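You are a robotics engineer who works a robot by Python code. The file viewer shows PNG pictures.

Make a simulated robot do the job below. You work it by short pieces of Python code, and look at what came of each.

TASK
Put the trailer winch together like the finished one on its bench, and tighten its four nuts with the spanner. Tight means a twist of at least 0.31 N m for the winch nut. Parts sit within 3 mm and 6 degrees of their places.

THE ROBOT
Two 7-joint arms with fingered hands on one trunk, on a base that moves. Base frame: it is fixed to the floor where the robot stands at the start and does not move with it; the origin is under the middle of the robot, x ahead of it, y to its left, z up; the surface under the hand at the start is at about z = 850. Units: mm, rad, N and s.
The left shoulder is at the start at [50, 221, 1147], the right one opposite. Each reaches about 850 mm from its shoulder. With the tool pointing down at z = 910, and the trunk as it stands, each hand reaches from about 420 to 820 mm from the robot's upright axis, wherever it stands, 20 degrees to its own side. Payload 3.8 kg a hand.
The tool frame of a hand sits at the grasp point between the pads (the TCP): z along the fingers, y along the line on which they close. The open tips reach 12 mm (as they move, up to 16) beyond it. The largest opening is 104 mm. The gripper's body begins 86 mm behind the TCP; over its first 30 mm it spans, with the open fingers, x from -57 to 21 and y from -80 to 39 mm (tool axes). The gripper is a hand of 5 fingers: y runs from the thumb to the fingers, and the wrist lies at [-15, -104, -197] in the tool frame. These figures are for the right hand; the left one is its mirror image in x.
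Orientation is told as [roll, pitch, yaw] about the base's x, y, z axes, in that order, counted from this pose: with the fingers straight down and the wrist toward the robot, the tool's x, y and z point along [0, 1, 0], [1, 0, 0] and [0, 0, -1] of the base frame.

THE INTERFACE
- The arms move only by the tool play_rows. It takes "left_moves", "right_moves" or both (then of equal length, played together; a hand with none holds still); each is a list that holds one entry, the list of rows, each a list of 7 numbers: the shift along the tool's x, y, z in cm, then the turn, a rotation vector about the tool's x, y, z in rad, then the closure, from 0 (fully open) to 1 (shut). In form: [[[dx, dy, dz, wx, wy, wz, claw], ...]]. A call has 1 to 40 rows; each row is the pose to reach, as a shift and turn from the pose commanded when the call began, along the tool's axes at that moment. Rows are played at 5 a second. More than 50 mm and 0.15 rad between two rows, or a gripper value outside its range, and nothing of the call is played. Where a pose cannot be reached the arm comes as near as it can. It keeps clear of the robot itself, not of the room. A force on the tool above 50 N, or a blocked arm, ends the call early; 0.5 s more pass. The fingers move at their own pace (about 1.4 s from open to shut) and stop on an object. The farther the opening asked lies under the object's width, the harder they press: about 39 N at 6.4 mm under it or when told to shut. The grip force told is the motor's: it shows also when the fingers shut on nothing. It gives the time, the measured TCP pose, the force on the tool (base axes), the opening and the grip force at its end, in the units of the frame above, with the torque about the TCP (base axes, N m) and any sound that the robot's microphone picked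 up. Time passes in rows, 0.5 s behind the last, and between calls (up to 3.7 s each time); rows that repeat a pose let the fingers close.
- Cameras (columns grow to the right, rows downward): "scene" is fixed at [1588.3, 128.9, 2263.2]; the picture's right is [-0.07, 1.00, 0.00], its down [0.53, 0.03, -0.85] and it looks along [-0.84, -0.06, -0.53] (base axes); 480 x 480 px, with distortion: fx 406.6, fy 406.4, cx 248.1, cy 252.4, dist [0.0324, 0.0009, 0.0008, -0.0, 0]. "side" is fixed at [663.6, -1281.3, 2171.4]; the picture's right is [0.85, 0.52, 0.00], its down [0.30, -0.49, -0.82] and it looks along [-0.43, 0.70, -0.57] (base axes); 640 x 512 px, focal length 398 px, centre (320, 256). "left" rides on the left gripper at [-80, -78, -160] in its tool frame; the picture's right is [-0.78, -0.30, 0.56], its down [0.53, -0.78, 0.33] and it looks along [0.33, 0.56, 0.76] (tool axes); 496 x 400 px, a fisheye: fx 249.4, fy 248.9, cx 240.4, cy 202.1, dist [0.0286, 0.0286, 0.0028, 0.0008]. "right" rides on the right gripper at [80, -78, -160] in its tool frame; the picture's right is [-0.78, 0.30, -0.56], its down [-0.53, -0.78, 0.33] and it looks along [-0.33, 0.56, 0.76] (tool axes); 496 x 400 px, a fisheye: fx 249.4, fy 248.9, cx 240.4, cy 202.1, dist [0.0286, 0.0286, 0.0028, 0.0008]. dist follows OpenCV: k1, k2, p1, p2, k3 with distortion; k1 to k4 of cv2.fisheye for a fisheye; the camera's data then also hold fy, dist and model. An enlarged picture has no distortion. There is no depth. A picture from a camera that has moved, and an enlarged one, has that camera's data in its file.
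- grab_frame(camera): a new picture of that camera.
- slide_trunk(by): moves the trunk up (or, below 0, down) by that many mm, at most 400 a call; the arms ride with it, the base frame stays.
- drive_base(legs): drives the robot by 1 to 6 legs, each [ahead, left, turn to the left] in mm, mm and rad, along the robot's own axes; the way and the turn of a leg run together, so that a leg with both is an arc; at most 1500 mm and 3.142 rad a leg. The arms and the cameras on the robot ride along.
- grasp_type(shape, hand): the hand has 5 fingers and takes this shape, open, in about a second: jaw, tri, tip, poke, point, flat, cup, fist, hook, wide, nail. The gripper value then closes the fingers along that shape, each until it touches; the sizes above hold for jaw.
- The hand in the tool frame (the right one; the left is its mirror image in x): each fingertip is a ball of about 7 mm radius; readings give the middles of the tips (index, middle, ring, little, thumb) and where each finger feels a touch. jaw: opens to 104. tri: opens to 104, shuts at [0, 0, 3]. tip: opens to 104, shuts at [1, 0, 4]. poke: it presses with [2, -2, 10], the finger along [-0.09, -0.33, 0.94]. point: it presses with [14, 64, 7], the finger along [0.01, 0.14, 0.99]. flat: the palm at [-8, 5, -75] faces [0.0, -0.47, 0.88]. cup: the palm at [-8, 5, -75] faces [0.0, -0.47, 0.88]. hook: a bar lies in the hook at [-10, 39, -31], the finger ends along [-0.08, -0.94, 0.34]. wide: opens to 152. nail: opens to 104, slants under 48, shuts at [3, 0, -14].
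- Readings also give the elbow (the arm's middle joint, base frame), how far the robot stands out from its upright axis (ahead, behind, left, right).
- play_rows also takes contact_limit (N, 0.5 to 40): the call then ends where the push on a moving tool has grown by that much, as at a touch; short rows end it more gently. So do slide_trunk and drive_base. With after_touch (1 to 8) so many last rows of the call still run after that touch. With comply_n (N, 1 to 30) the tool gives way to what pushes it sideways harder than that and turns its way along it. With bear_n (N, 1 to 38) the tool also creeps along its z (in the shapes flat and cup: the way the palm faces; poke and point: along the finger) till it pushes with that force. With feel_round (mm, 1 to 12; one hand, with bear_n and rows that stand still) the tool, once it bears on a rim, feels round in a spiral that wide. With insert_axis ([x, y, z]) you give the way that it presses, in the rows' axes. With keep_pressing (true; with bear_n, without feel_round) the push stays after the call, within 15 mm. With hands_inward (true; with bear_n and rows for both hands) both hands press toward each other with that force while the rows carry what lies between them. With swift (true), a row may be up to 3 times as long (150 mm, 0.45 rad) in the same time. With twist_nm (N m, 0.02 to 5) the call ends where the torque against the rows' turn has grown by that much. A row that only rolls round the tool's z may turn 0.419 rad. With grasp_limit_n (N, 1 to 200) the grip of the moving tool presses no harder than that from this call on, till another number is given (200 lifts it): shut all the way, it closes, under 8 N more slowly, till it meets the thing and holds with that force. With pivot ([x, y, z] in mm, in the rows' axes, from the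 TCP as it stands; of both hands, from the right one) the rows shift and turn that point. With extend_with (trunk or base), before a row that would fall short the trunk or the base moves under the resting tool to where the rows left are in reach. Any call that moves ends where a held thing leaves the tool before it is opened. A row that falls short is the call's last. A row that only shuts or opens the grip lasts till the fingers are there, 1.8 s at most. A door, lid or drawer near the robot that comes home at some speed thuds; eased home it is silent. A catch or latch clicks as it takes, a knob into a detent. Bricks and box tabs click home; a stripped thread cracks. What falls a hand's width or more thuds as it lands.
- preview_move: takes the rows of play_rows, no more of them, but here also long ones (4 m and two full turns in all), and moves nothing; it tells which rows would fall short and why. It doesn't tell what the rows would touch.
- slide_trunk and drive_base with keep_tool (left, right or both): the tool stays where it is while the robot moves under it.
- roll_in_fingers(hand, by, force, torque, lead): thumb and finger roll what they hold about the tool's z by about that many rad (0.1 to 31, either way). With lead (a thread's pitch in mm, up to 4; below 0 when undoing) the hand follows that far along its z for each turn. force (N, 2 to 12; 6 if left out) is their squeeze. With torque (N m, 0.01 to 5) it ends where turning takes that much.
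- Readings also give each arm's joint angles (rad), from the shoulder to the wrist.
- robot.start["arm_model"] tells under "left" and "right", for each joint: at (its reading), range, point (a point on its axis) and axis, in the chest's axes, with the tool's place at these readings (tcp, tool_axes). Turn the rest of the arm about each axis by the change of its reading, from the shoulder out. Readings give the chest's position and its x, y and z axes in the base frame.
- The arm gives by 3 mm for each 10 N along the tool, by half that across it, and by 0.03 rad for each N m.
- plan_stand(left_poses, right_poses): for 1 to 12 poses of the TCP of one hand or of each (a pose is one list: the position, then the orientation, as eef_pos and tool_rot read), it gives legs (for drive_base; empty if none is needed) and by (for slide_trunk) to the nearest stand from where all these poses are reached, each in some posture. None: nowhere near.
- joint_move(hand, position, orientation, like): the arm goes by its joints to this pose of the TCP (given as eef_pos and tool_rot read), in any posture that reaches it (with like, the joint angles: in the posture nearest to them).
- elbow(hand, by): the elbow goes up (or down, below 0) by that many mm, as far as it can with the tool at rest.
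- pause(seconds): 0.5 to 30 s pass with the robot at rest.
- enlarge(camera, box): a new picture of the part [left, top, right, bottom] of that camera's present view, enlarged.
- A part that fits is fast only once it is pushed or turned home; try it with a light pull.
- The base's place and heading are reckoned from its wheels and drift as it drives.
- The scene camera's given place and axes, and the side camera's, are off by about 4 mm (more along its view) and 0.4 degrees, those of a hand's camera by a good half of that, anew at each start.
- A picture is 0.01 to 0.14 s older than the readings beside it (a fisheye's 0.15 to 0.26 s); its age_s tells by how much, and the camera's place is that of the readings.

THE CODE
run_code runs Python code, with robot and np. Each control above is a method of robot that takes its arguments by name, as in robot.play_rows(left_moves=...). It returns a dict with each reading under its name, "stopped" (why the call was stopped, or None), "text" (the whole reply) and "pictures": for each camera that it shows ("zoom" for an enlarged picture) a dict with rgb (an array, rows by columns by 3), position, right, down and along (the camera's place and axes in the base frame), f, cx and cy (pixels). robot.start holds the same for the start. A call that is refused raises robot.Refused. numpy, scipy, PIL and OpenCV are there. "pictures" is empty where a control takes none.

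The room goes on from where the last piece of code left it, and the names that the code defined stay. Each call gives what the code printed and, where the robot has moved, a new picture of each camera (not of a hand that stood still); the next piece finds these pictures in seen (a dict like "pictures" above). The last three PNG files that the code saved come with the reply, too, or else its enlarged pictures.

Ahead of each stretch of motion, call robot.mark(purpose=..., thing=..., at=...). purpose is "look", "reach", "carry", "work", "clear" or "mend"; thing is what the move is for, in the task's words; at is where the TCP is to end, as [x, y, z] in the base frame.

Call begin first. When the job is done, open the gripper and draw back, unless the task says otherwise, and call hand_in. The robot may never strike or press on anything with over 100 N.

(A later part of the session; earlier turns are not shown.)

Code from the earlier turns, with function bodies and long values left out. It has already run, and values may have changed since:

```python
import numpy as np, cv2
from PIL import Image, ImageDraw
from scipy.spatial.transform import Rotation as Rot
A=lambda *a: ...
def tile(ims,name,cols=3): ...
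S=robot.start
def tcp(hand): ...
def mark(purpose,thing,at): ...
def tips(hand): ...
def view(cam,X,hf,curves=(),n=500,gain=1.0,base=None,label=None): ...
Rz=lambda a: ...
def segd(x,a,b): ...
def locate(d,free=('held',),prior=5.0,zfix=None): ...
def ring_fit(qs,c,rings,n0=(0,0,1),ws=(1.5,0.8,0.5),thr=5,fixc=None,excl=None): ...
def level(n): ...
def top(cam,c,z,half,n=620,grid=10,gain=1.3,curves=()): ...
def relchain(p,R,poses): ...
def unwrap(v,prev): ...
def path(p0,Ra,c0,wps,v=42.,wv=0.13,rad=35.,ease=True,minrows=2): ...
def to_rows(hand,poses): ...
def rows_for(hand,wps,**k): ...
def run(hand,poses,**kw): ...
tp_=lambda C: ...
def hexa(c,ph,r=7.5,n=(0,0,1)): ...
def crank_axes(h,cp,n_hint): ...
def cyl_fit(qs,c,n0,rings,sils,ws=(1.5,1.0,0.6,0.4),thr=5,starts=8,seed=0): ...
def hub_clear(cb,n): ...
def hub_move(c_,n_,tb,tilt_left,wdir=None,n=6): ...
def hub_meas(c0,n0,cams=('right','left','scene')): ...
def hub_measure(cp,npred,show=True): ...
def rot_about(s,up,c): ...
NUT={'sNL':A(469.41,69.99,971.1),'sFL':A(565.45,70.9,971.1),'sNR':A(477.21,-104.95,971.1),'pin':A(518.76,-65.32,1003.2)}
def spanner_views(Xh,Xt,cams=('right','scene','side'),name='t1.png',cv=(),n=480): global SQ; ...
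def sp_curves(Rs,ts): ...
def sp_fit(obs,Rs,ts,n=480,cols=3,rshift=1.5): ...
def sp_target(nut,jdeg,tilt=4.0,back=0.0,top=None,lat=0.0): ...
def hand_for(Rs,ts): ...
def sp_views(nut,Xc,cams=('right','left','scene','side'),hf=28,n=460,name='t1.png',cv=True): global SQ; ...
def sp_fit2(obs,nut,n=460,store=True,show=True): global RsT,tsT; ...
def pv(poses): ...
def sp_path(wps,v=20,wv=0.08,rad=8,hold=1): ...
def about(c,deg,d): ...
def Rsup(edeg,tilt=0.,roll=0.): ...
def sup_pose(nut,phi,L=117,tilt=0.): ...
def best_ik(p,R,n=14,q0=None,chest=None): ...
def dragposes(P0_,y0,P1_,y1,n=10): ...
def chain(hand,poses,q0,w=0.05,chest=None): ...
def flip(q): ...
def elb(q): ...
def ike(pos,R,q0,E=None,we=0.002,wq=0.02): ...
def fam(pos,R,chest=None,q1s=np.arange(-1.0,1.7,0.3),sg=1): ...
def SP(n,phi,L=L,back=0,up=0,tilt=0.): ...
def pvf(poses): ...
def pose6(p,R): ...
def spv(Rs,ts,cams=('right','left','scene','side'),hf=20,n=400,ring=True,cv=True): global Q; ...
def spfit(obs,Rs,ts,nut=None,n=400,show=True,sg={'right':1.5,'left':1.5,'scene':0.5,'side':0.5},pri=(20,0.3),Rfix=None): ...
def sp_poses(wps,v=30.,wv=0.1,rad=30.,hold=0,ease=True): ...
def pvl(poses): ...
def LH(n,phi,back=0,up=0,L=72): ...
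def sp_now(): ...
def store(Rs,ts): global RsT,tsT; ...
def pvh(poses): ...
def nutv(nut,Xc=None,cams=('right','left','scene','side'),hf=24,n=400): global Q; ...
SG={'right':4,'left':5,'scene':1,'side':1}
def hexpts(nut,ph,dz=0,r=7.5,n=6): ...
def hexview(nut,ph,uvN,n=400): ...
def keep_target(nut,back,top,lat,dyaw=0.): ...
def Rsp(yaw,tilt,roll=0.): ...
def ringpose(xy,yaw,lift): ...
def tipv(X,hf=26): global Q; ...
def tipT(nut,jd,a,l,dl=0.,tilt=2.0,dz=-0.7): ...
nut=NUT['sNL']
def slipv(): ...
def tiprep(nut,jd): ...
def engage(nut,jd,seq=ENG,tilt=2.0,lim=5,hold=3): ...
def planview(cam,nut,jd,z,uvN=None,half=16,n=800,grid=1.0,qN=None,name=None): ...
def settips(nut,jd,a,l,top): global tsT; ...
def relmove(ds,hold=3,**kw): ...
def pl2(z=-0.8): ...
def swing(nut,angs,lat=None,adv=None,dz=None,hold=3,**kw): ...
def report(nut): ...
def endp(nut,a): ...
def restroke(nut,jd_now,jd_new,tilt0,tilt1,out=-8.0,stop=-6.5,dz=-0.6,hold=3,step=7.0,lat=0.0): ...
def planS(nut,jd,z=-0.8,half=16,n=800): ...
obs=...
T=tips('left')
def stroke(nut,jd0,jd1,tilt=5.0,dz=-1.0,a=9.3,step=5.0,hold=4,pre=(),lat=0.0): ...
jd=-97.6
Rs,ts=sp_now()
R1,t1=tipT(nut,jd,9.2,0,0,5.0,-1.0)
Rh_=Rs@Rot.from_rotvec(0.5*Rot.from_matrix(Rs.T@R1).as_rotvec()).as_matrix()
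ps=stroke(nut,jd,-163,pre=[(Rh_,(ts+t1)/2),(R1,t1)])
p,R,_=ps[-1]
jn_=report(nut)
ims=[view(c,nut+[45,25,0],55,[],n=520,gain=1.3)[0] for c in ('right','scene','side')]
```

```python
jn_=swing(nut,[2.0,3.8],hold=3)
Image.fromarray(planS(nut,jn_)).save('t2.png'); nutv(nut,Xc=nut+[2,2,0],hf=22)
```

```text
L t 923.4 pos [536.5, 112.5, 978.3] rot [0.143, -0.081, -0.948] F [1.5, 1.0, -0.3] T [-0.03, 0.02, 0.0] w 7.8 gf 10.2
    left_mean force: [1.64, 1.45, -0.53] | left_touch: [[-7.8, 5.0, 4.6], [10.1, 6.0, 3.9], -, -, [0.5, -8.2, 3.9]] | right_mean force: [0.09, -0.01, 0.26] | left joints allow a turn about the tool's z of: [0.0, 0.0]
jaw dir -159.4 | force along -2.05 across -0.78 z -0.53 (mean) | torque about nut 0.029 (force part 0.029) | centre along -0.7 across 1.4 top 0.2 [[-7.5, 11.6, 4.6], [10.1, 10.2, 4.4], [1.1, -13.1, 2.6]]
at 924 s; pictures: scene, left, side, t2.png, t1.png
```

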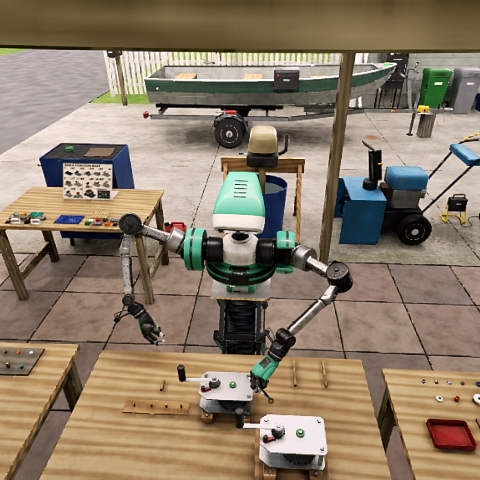

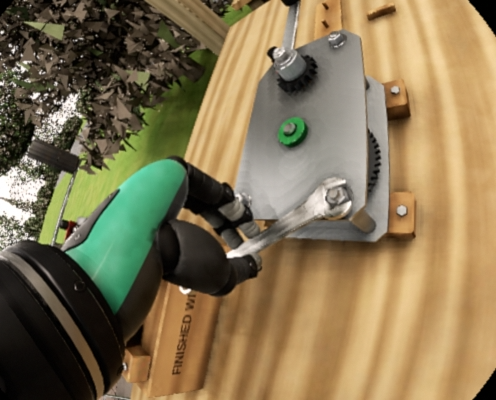

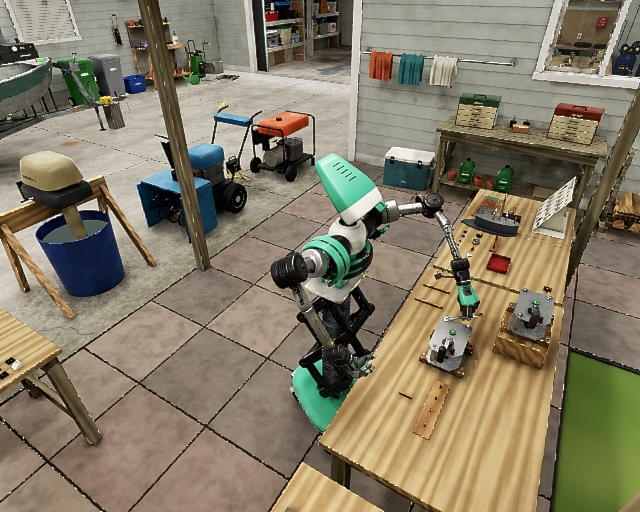

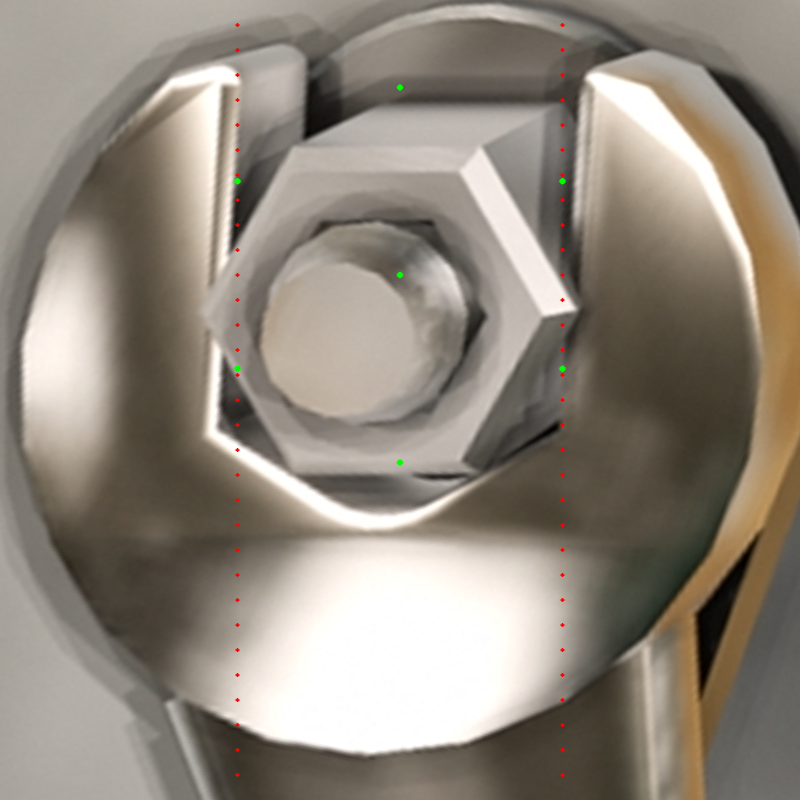

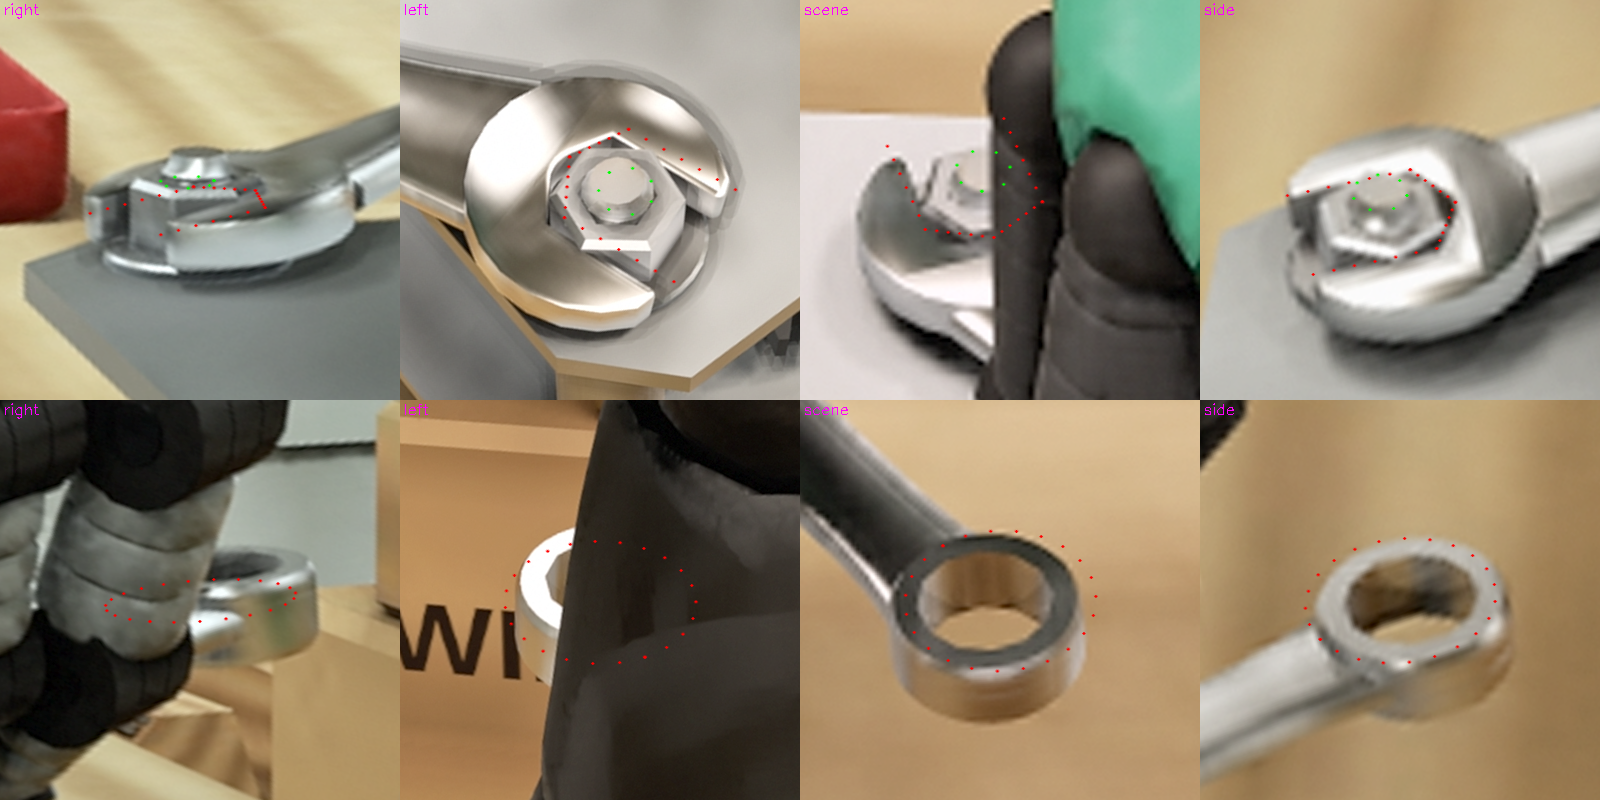

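```python
mark('work','near-left nut (draw the spanner off for the next stroke)',tcp('left')[0]-18*A(np.cos(np.radians(jn_)),np.sin(np.radians(jn_)),0))
jn_=swing(nut,[0]*7,adv=[-1.5,-4,-7,-10.5,-14,-16.8,-18],lat=[-0.3,-0.6],contact_limit=4.5,hold=2)
Image.fromarray(planS(nut,jn_)).save('t2.png'); slipv()
```

```text
L t 925.5 pos [551.9, 120.2, 978.3] rot [0.141, -0.081, -0.948] F [-0.7, 0.2, -0.5] T [0.02, 0.01, 0.01] w 10.7 gf 9.8
    left_mean force: [-0.16, -0.15, -0.41] | left_touch: [[-8.5, 5.2, 2.5], [9.0, 4.9, 3.8], -, -, [0.2, -7.8, 2.9]] | right_mean force: [0.41, -0.16, 0.02] | left joints allow a turn about the tool's z of: [0.0, 0.0]
jaw dir -159.4 | force along 0.20 across 0.08 z -0.41 (mean) | torque about nut 0.006 (force part -0.004) | centre along -18.0 across -0.9 top -0.7 [[-8.4, 10.6, 3.0], [9.5, 10.2, 4.5], [-0.6, -12.8, 3.2]]
at 926 s; pictures: scene, left, side, t2.png, t3.png
```

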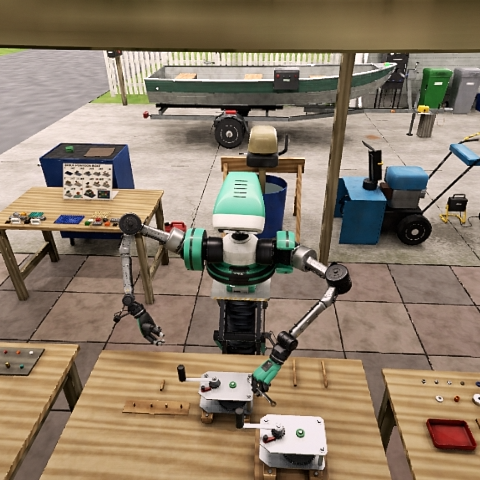

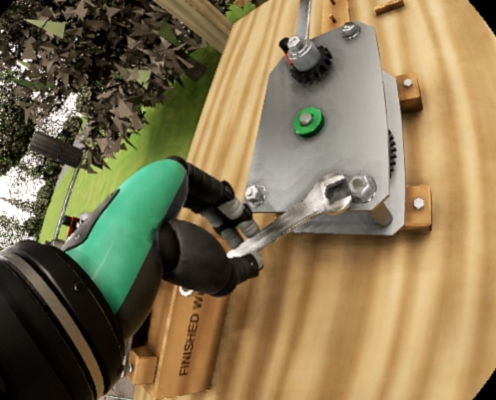

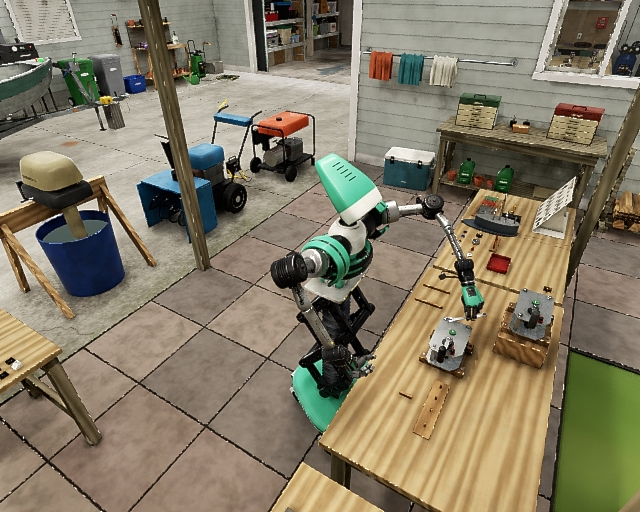

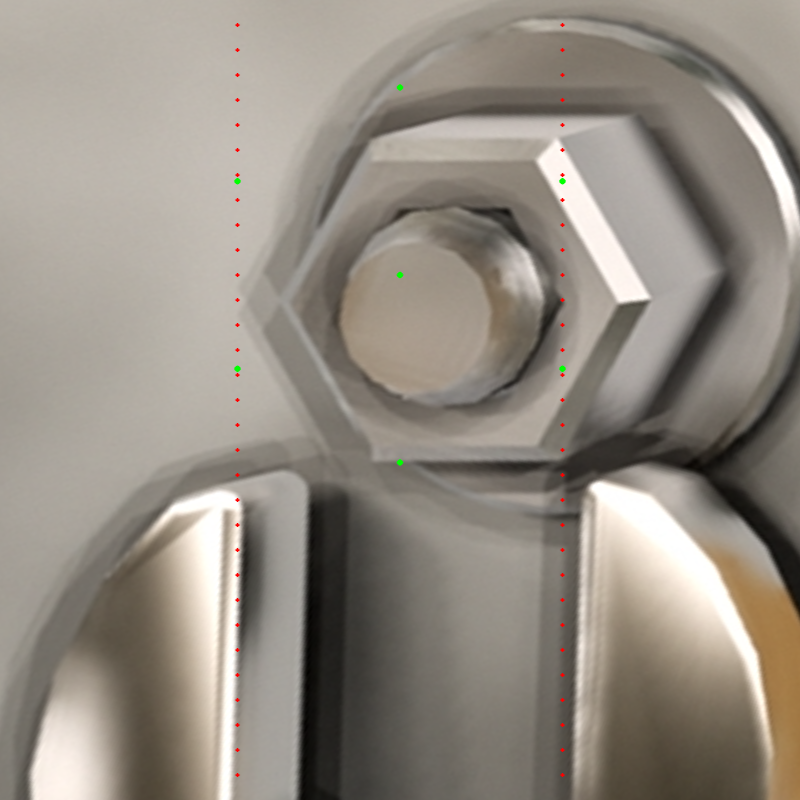

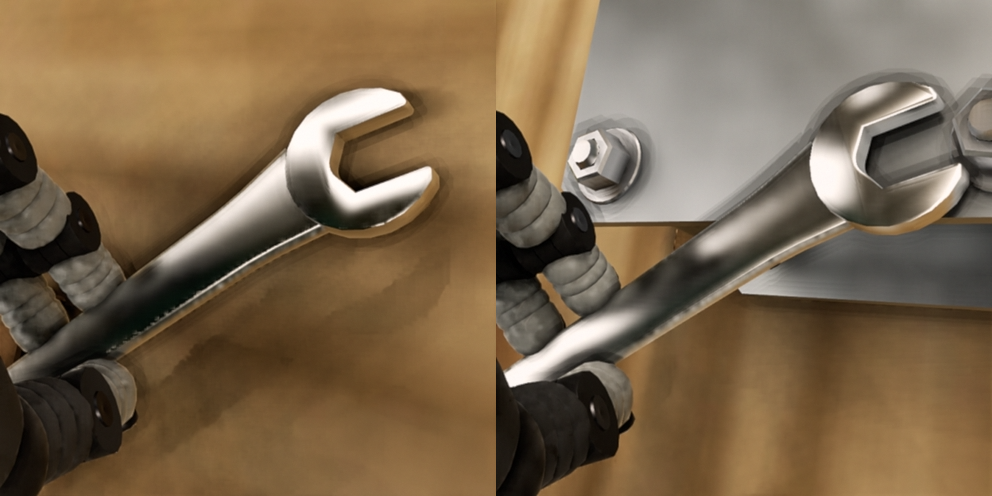

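```python
def backswing(nut,jd0,jd1,tilt0=5.0,tilt1=5.0,out=-9.0,stop=-7.5,dz=-1.0,step=7.0,hold=3,lat=0.0):
    n=int(np.ceil(abs(jd1-jd0)/step))+2
    e=np.cumsum(np.minimum(1,np.minimum((np.arange(n)+1)/2.5,(n-np.arange(n))/3.))); e/=e[-1]
    ps=[hand_for(*tipT(nut,jd0+(jd1-jd0)*t,out+(stop-out)*t**4,lat*t,0,tilt0+(tilt1-tilt0)*t,dz))+(1.0,) for t in e]; return ps+[ps[-1]]*hold
jd=-159.4+60
ps=backswing(nut,jn_,jd,tilt1=4.0); print(len(ps),pvh(ps))
mark('work','near-left nut (swing back for the next stroke)',ps[-1][0]); run('left',ps); report(nut); tiprep(nut,jd)
Image.fromarray(planS(nut,jd)).save('t2.png'); nutv(nut,hf=24)
```

```text
14 every row is in reach
L t 928.7 pos [467.1, 165.5, 978.2] rot [0.131, -0.073, 0.102] F [0.6, -0.1, -1.5] T [-0.03, 0.01, 0.01] w 8.0 gf 9.8
    left_mean force: [0.1, -0.02, -0.51] | left_touch: [[-8.8, 5.2, 4.2], [8.8, 6.5, 4.0], -, -, [0.1, -6.7, 3.2]] | right_mean force: [-0.23, -0.06, 0.0] | left joints allow a turn about the tool's z of: [4.014, -1.745]
jaw dir -99.3 | force along 0.00 across 0.10 z -0.51 (mean) | torque about nut 0.000 (force part -0.010) | centre along -16.4 across 0.5 top 1.0 [[-8.9, 10.9, 4.4], [9.6, 11.3, 4.7], [0.2, -12.9, 2.7]]
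tips: along -6.45 across 0.45, turned 0.1 deg, top 0.96
at 929 s; pictures: scene, left, side, t2.png, t1.png
```

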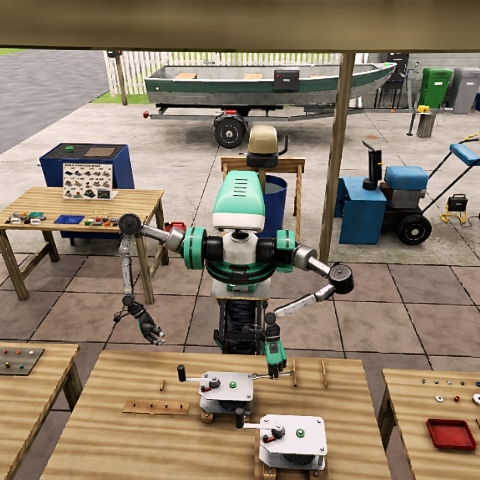

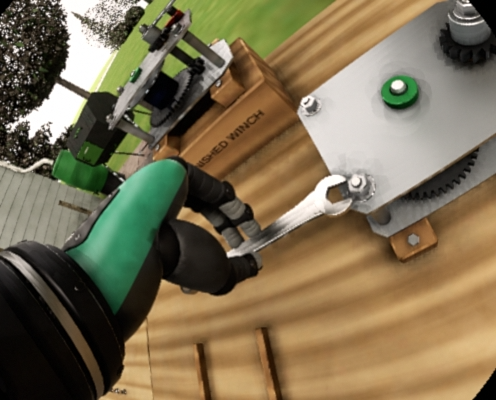

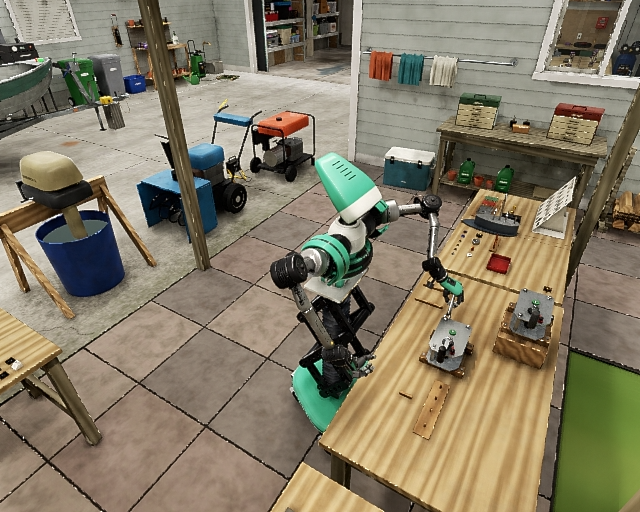

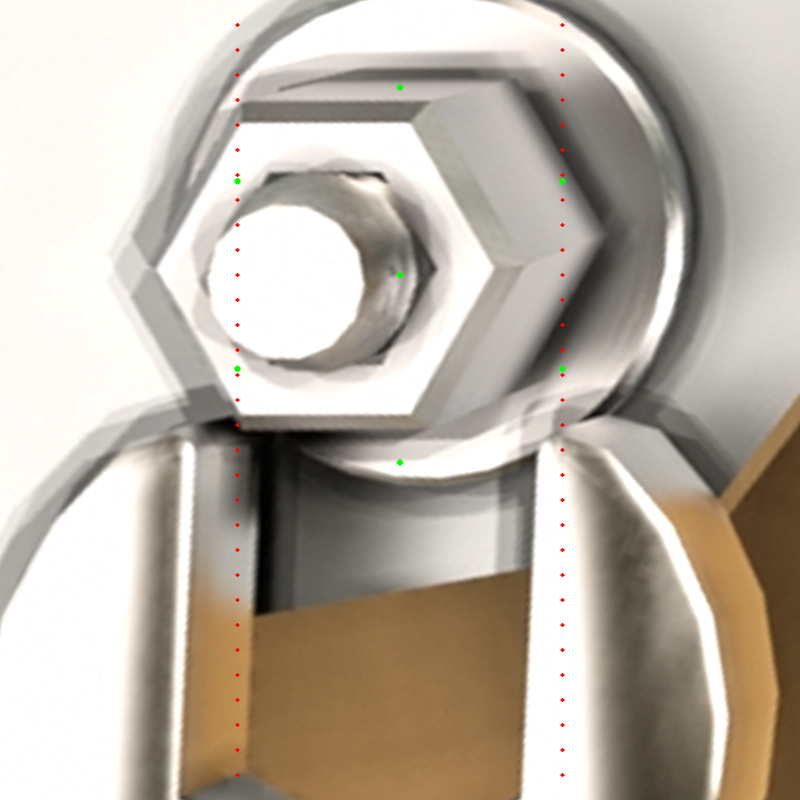

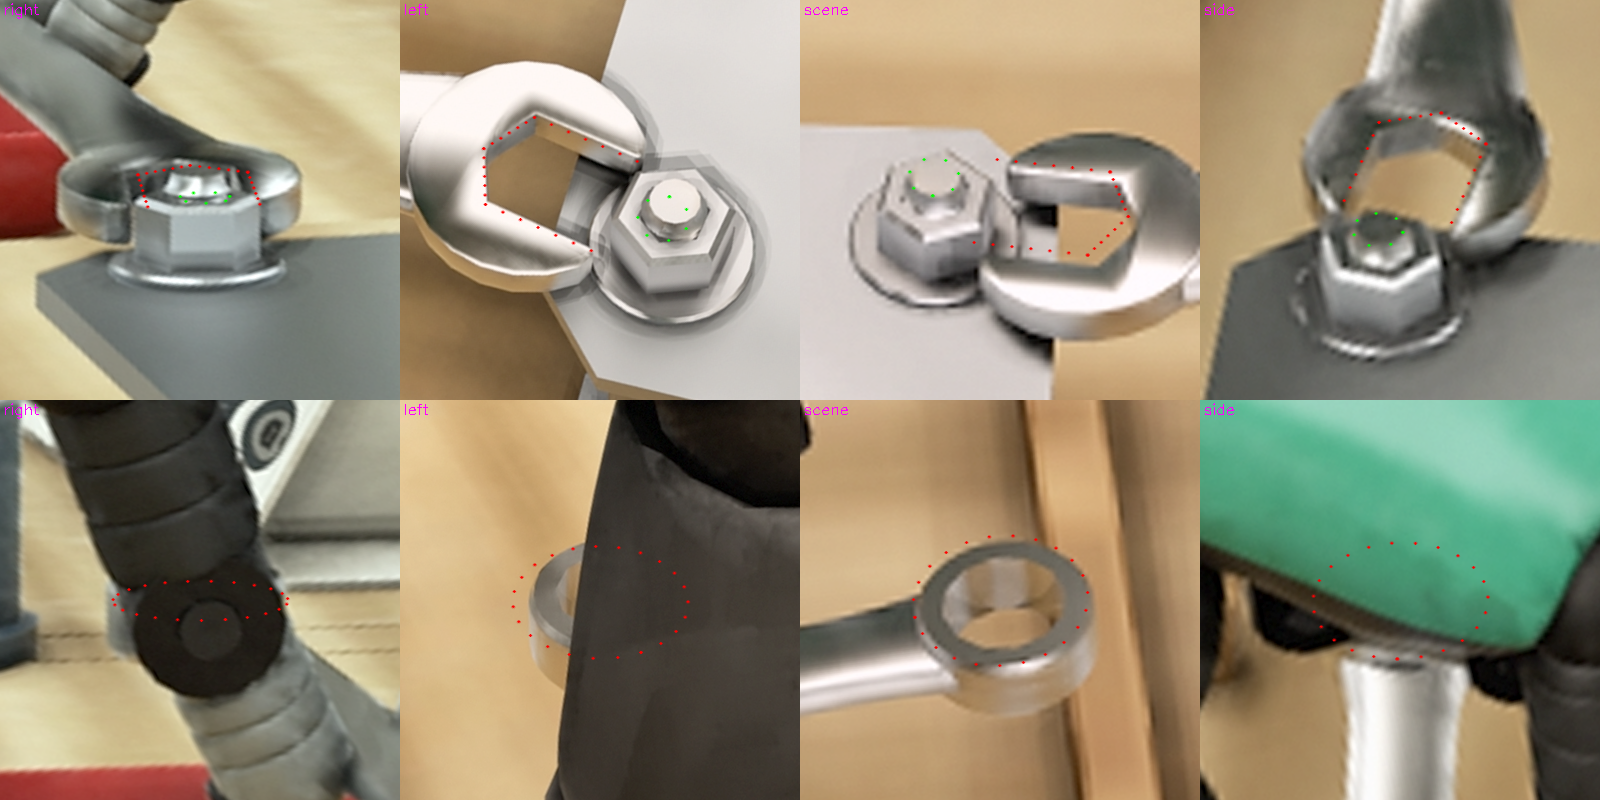

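```python
obs={'right':{'N':(200,178),'B':(127,203),'A':(249,199)},
 'left':{'A':(640,162),'C':(535,114),'D':(486,204),'B':(591,256),'N':(671,203)},
 'scene':{'B':(1012,168),'D':(1114,178),'C':(1088,266),'A':(988,259),'N':(932,175),'R':(1003,600)},
 'side':{'N':(1377,232),'B':(1337,218),'A':(1452,235),'D':(1378,133),'C':(1484,153)}}
Rs,ts=spfit(obs,*sp_now(),nut=nut,sg=SG); store(Rs,ts); tiprep(nut,jd)
```

```text
jaw at [471.83  86.81 970.13] jaw dir,tilt(down+),roll [-99.87   5.7    1.43] shank [-84.81   5.13   2.86] sd deg [0.56 0.93 0.47]
 res [1.6 7.5 2.2 2.6 2.1 1.  4.7 2.3 4.9 1.  2.6 5.  1.6 0.3 1.7 2.4 2.2 0.6 0.5] view shifts [-0.6 -2.5  1.  -1.4 -0.1  0.2  0.3  0.4]
 along -16.99 across -0.50 top above nut top -0.97
in hand: jaw [-79.21  -4.86  -2.03] ZYX [-1.04 -2.32 -1.3 ] pinch in spanner [-75.09   2.56  -2.49]
tips: along -7.04 across -0.45, turned -0.5 deg, top -0.97
at 929 s; pictures: t2.png
```

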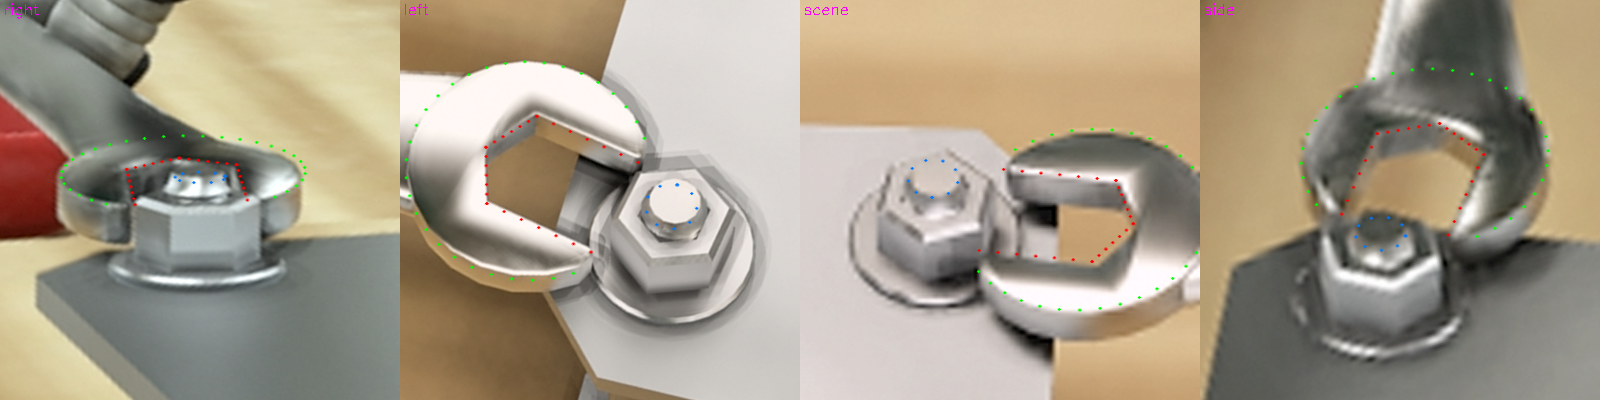

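```python
def engage2(nut,jd,tilt=5.0,dz=-1.0,lat=0.0,A_=(-6.2,-5.2,-4.2,-3.1,-1.8,0,2.2,4.6,6.8,8.2,8.8),hold=2):
    ps=[hand_for(*tipT(nut,jd,a,lat,0,tilt,dz))+(1.0,) for a in A_]; return ps+[ps[-1]]*hold
ps=engage2(nut,jd,dz=-0.8)
mark('work','spanner onto the near-left nut',ps[-1][0]); run('left',ps,contact_limit=4.5); jn_=report(nut)
Image.fromarray(planS(nut,jd)).save('t2.png')
```

```text
L t 931.5 pos [464.7, 150.4, 977.0] rot [0.132, -0.047, 0.11] F [0.2, 0.1, -1.3] T [-0.01, 0.01, -0.07] w 7.3 gf 9.8
    left_mean force: [0.08, 0.62, -0.5] | left_touch: [[-9.6, 5.6, 3.6], [9.4, 6.2, 3.8], -, -, [-1.2, -6.6, 2.7]] | right_mean force: [-0.22, -0.3, -0.13] | left joints allow a turn about the tool's z of: [4.014, -1.745]
jaw dir -99.5 | force along -0.62 across -0.02 z -0.50 (mean) | torque about nut -0.079 (force part -0.009) | centre along -2.0 across -0.8 top -2.0 [[-8.9, 10.9, 4.4], [9.6, 11.3, 4.7], [-0.5, -12.6, 3.3]]
at 932 s; pictures: scene, left, side, t2.png
```

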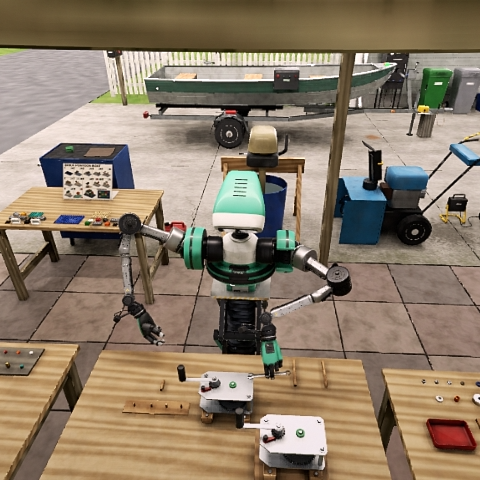

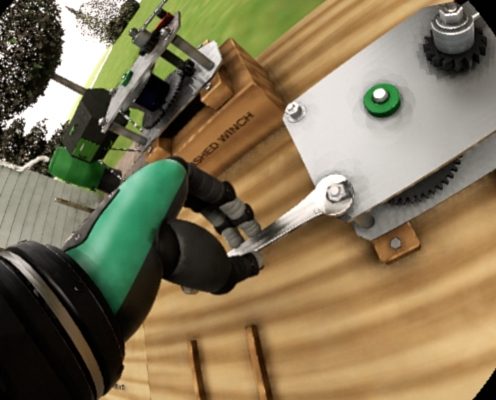

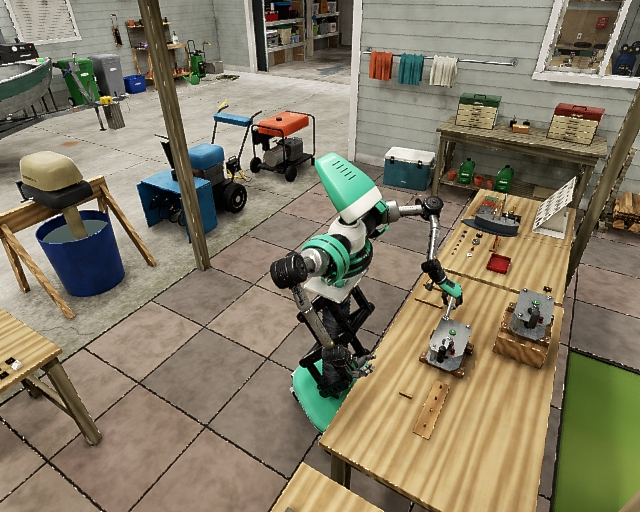

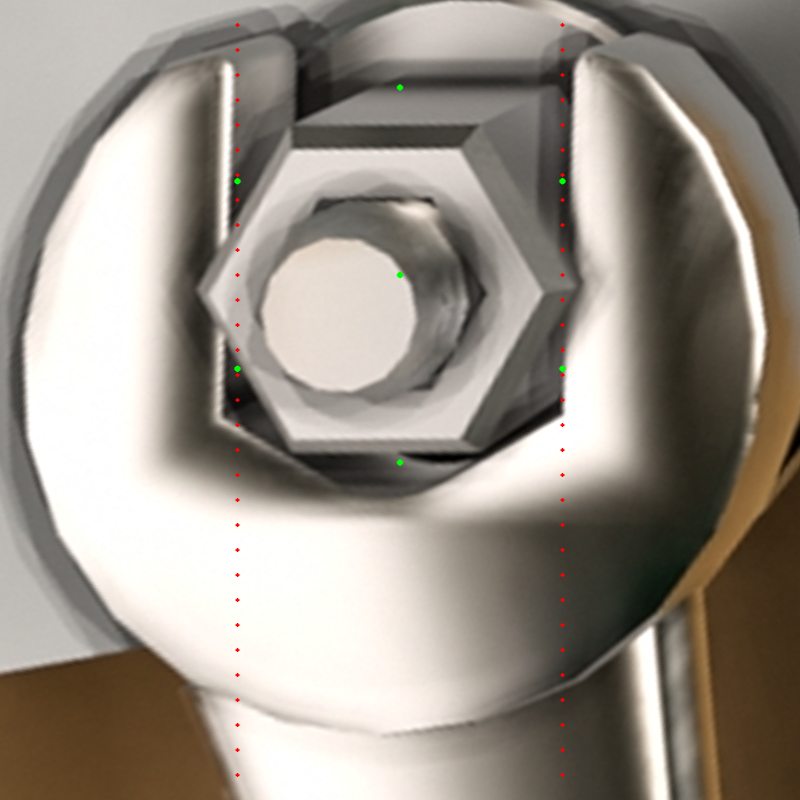

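```python
def prof(total,step=5.0):
    n=int(np.ceil(abs(total)/step))+2
    e=np.cumsum(np.minimum(1,np.minimum((np.arange(n)+1)/2.5,(n-np.arange(n))/3.))); return total*e/e[-1]
mark('work','near-left nut (tighten with the spanner)',endp(nut,-45))
jn_=swing(nut,prof(-45),contact_limit=8,hold=5,dz=[0,0.2,0.4,0.6])
print(S.get('heard'),'heard' in S['text'])
Image.fromarray(planS(nut,jn_)).save('t2.png'); slipv()
```

```text
L t 935.4 pos [520.9, 132.2, 978.1] rot [0.126, -0.044, -0.672] F [-5.4, 2.3, -1.3] T [-0.01, 0.0, 0.02] w 8.3 gf 10.3
    left_mean force: [-4.84, 2.81, -1.04] | left_touch: [[-8.8, 4.8, 3.4], [9.6, 3.4, 4.3], -, -, [-1.0, -9.5, 3.0]] | right_mean force: [0.16, -0.02, 0.01] | left joints allow a turn about the tool's z of: [0.175, -2.793]
jaw dir -144.4 | force along 2.30 across -5.10 z -1.04 (mean) | torque about nut 0.469 (force part 0.449) | centre along -1.6 across -3.3 top -1.7 [[-8.8, 11.0, 3.8], [9.2, 8.8, 4.3], [-1.1, -13.6, 3.0]]
snap False
at 935 s; pictures: scene, left, side, t2.png, t3.png
```

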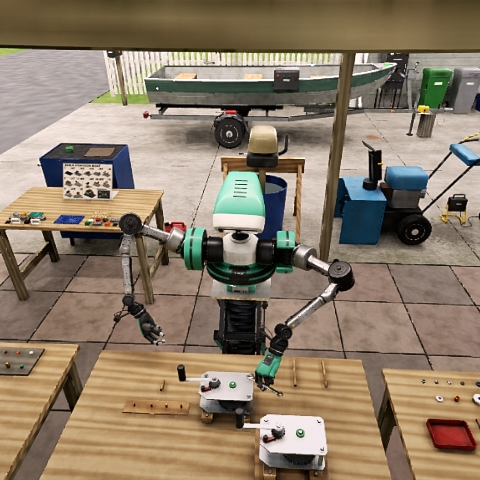

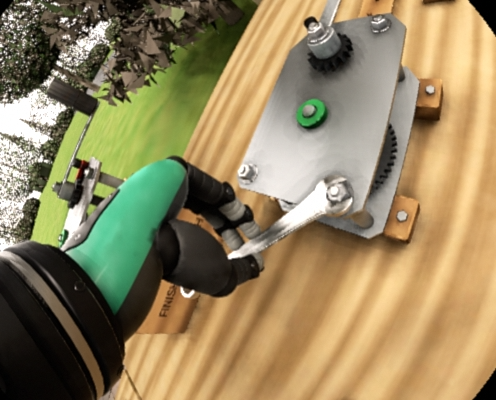

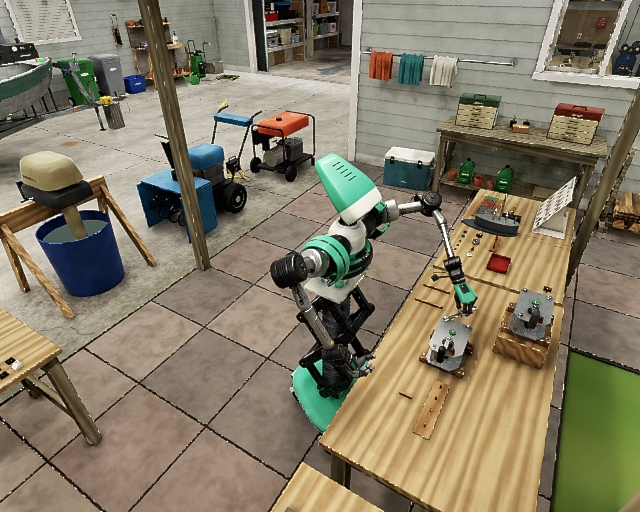

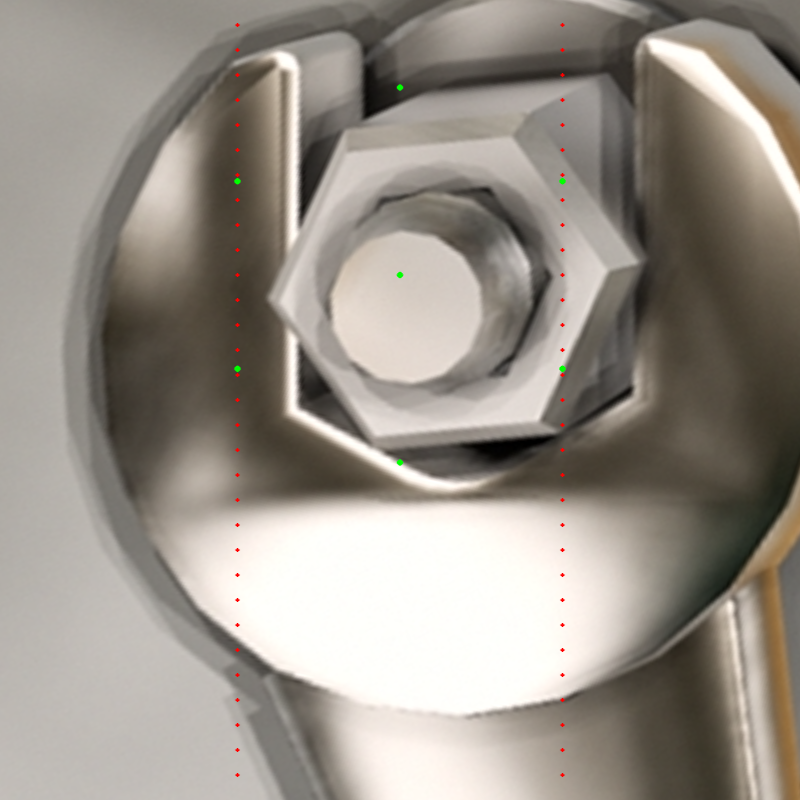

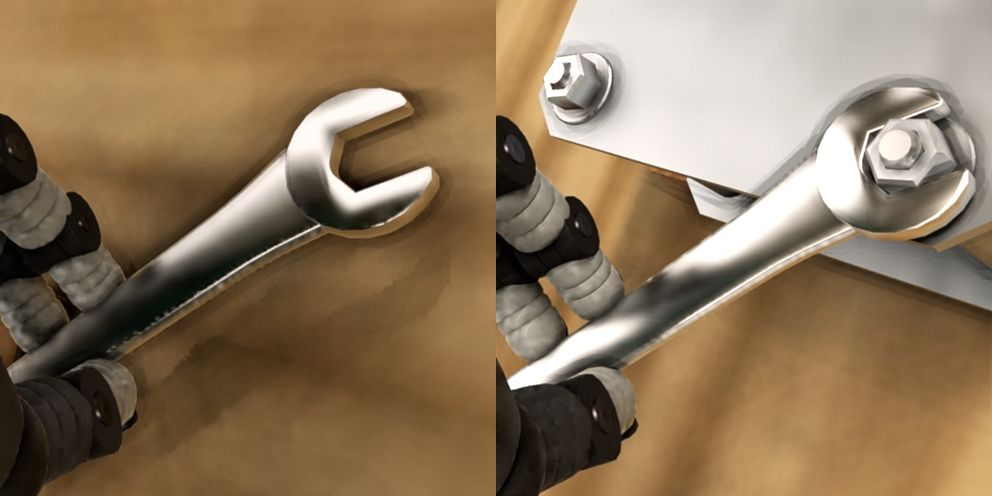

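```python
TQ={'sNL':0.45}
def unload_off(nut,ang,lim=4.5,lat=0.0):
    jn=swing(nut,[ang*0.5,ang*0.85,ang],lat=[0,lat/2,lat],hold=2)
    F=A(S['left_mean force']) if 'left_mean force' in S['text'] else A(S['left_wrist_force']); p,R=tcp('left'); tq=np.cross(p-nut,F)[2]/1000
    if abs(tq)>0.075: print('still loaded',tq); return jn,False
    jn=swing(nut,[0]*7,adv=[-1.5,-4,-7,-10.5,-14,-17,-19],contact_limit=lim,hold=1)
    return jn,not S.get('stopped')
mark('clear','spanner from the near-left nut',tcp('left')[0]-19*A(np.cos(np.radians(-139)),np.sin(np.radians(-139)),0))
jn_,ok=unload_off(nut,6.0,lat=1.0); print(ok)
Image.fromarray(planS(nut,jn_)).save('t2.png'); slipv()
```

```text
L t 936.5 pos [517.5, 136.3, 977.6] rot [0.128, -0.046, -0.569] F [0.6, -0.6, -1.7] T [0.02, 0.01, -0.01] w 9.6 gf 9.8
    left_mean force: [0.38, 0.51, -0.68] | left_touch: [[-8.4, 5.5, 2.5], [8.8, 5.9, 4.4], -, -, [-0.6, -7.8, 2.5]] | right_mean force: [0.3, 0.16, 0.64] | left joints allow a turn about the tool's z of: [0.175, -2.618]
jaw dir -138.5 | force along -0.62 across -0.13 z -0.68 (mean) | torque about nut -0.010 (force part -0.000) | centre along -2.9 across 0.3 top -1.4 [[-9.4, 10.9, 3.8], [9.4, 10.2, 5.1], [-0.2, -13.0, 3.0]]
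L t 938.3 pos [530.7, 146.4, 979.2] rot [0.128, -0.046, -0.569] F [0.4, 0.1, -0.3] T [0.0, 0.02, 0.06] w 9.7 gf 10.3
    left_touch: [[-9.0, 6.1, 3.4], [9.5, 6.9, 4.0], -, -, [-0.8, -7.2, 3.4]] | left joints allow a turn about the tool's z of: [0.175, -2.793]
jaw dir -138.5 | force along -0.37 across 0.19 z -0.30 (single) | torque about nut 0.035 (force part -0.025) | centre along -20.4 across 0.3 top -0.6 [[-9.4, 10.9, 3.8], [9.4, 10.2, 5.1], [-1.1, -12.0, 2.5]]
True
at 938 s; pictures: scene, left, side, t2.png, t3.png
```

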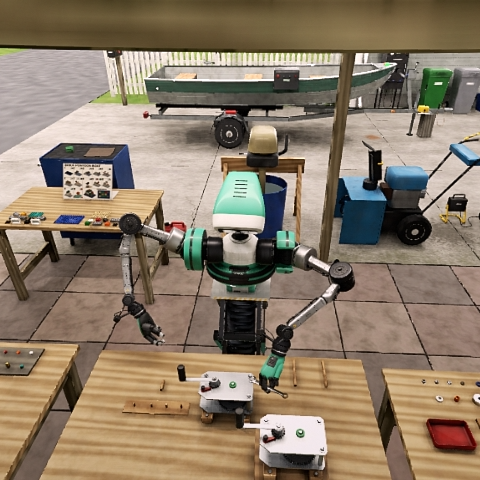

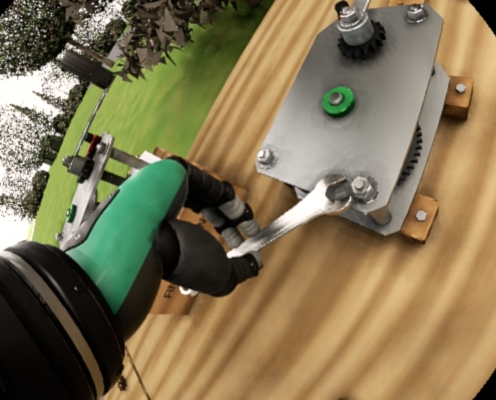

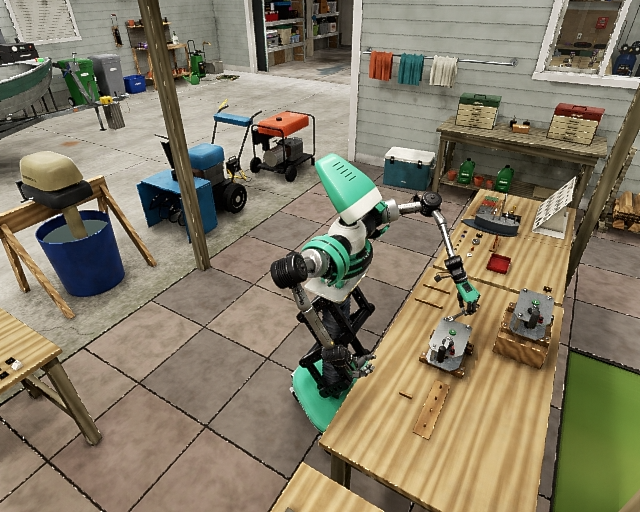

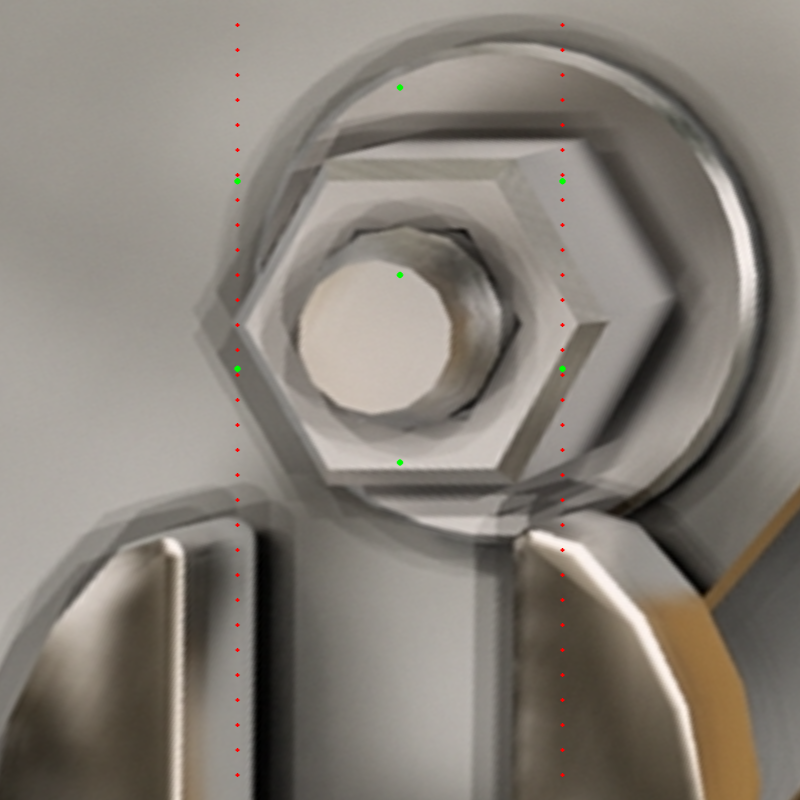

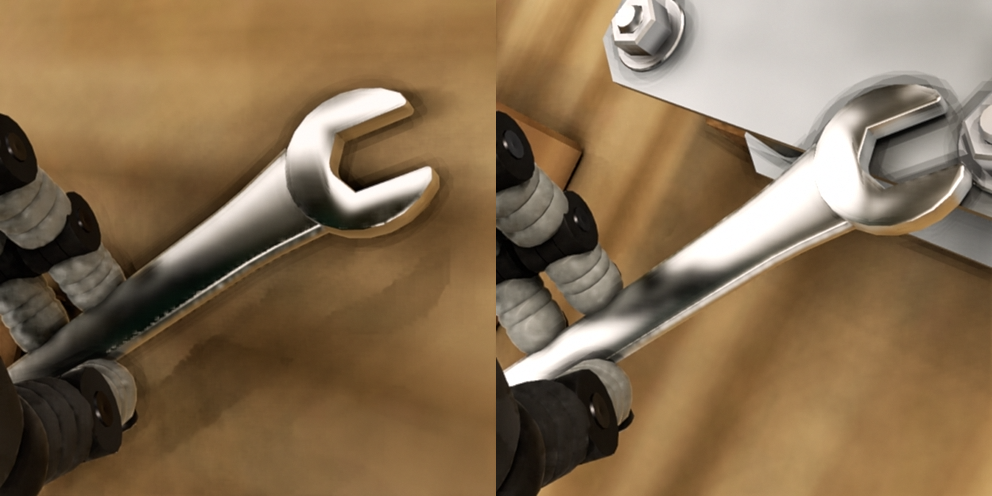

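```python
AX={'sNL':-138.6}
nut=NUT['sFL']; jd=13.5+30-120
Rs,ts=sp_now(); Rm_,_=sp_target(nut,-108,tilt=4.5)
ps=sp_poses([(Rm_,A(515,103,974)),tipT(nut,jd,-22,-2,0,4.5,0.8),tipT(nut,jd,-8.5,0,0,4.5,-0.5)],v=14,wv=0.12,rad=(25,10),hold=3); print(len(ps),pvh(ps)); print(A([q[0] for q in ps]).round(0).T)
mark('carry','spanner to the far-left nut',ps[-1][0]); run('left',ps); report(nut); tiprep(nut,jd)
Image.fromarray(planS(nut,jd)).save('t2.png'); nutv(nut,hf=24)
```

```text
15 every row is in reach
[[531. 530. 528. 526. 524. 523. 522. 521. 521. 522. 525. 526. 526. 526. 526.]
 [151. 158. 166. 173. 178. 180. 181. 180. 177. 171. 163. 160. 160. 160. 160.]
 [979. 979. 980. 980. 981. 981. 981. 980. 980. 979. 978. 978. 978. 978. 978.]]
L t 941.4 pos [524.7, 161.7, 977.3] rot [0.12, -0.047, 0.523] F [-1.6, 6.4, -0.2] T [0.0, 0.01, 0.06] w 9.7 gf 10.5
    left_mean force: [-2.87, 6.35, 0.28] | left_touch: [[-9.3, 7.0, 3.4], [7.9, 5.6, 3.3], -, -, [1.8, -7.1, 2.9]] | right_mean force: [-0.22, -0.15, 0.21] | left joints allow a turn about the tool's z of: [3.142, -2.094]
jaw dir -75.9 | force along -6.86 across -1.24 z 0.28 (mean) | torque about nut 0.070 (force part 0.010) | centre along -21.6 across 0.9 top -1.7 [[-9.0, 12.5, 4.2], [8.4, 11.5, 4.0], [1.0, -12.1, 2.8]]
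tips: along -11.68 across 0.77, turned 0.6 deg, top -1.67
at 941 s; pictures: scene, left, side, t2.png, t1.png
```

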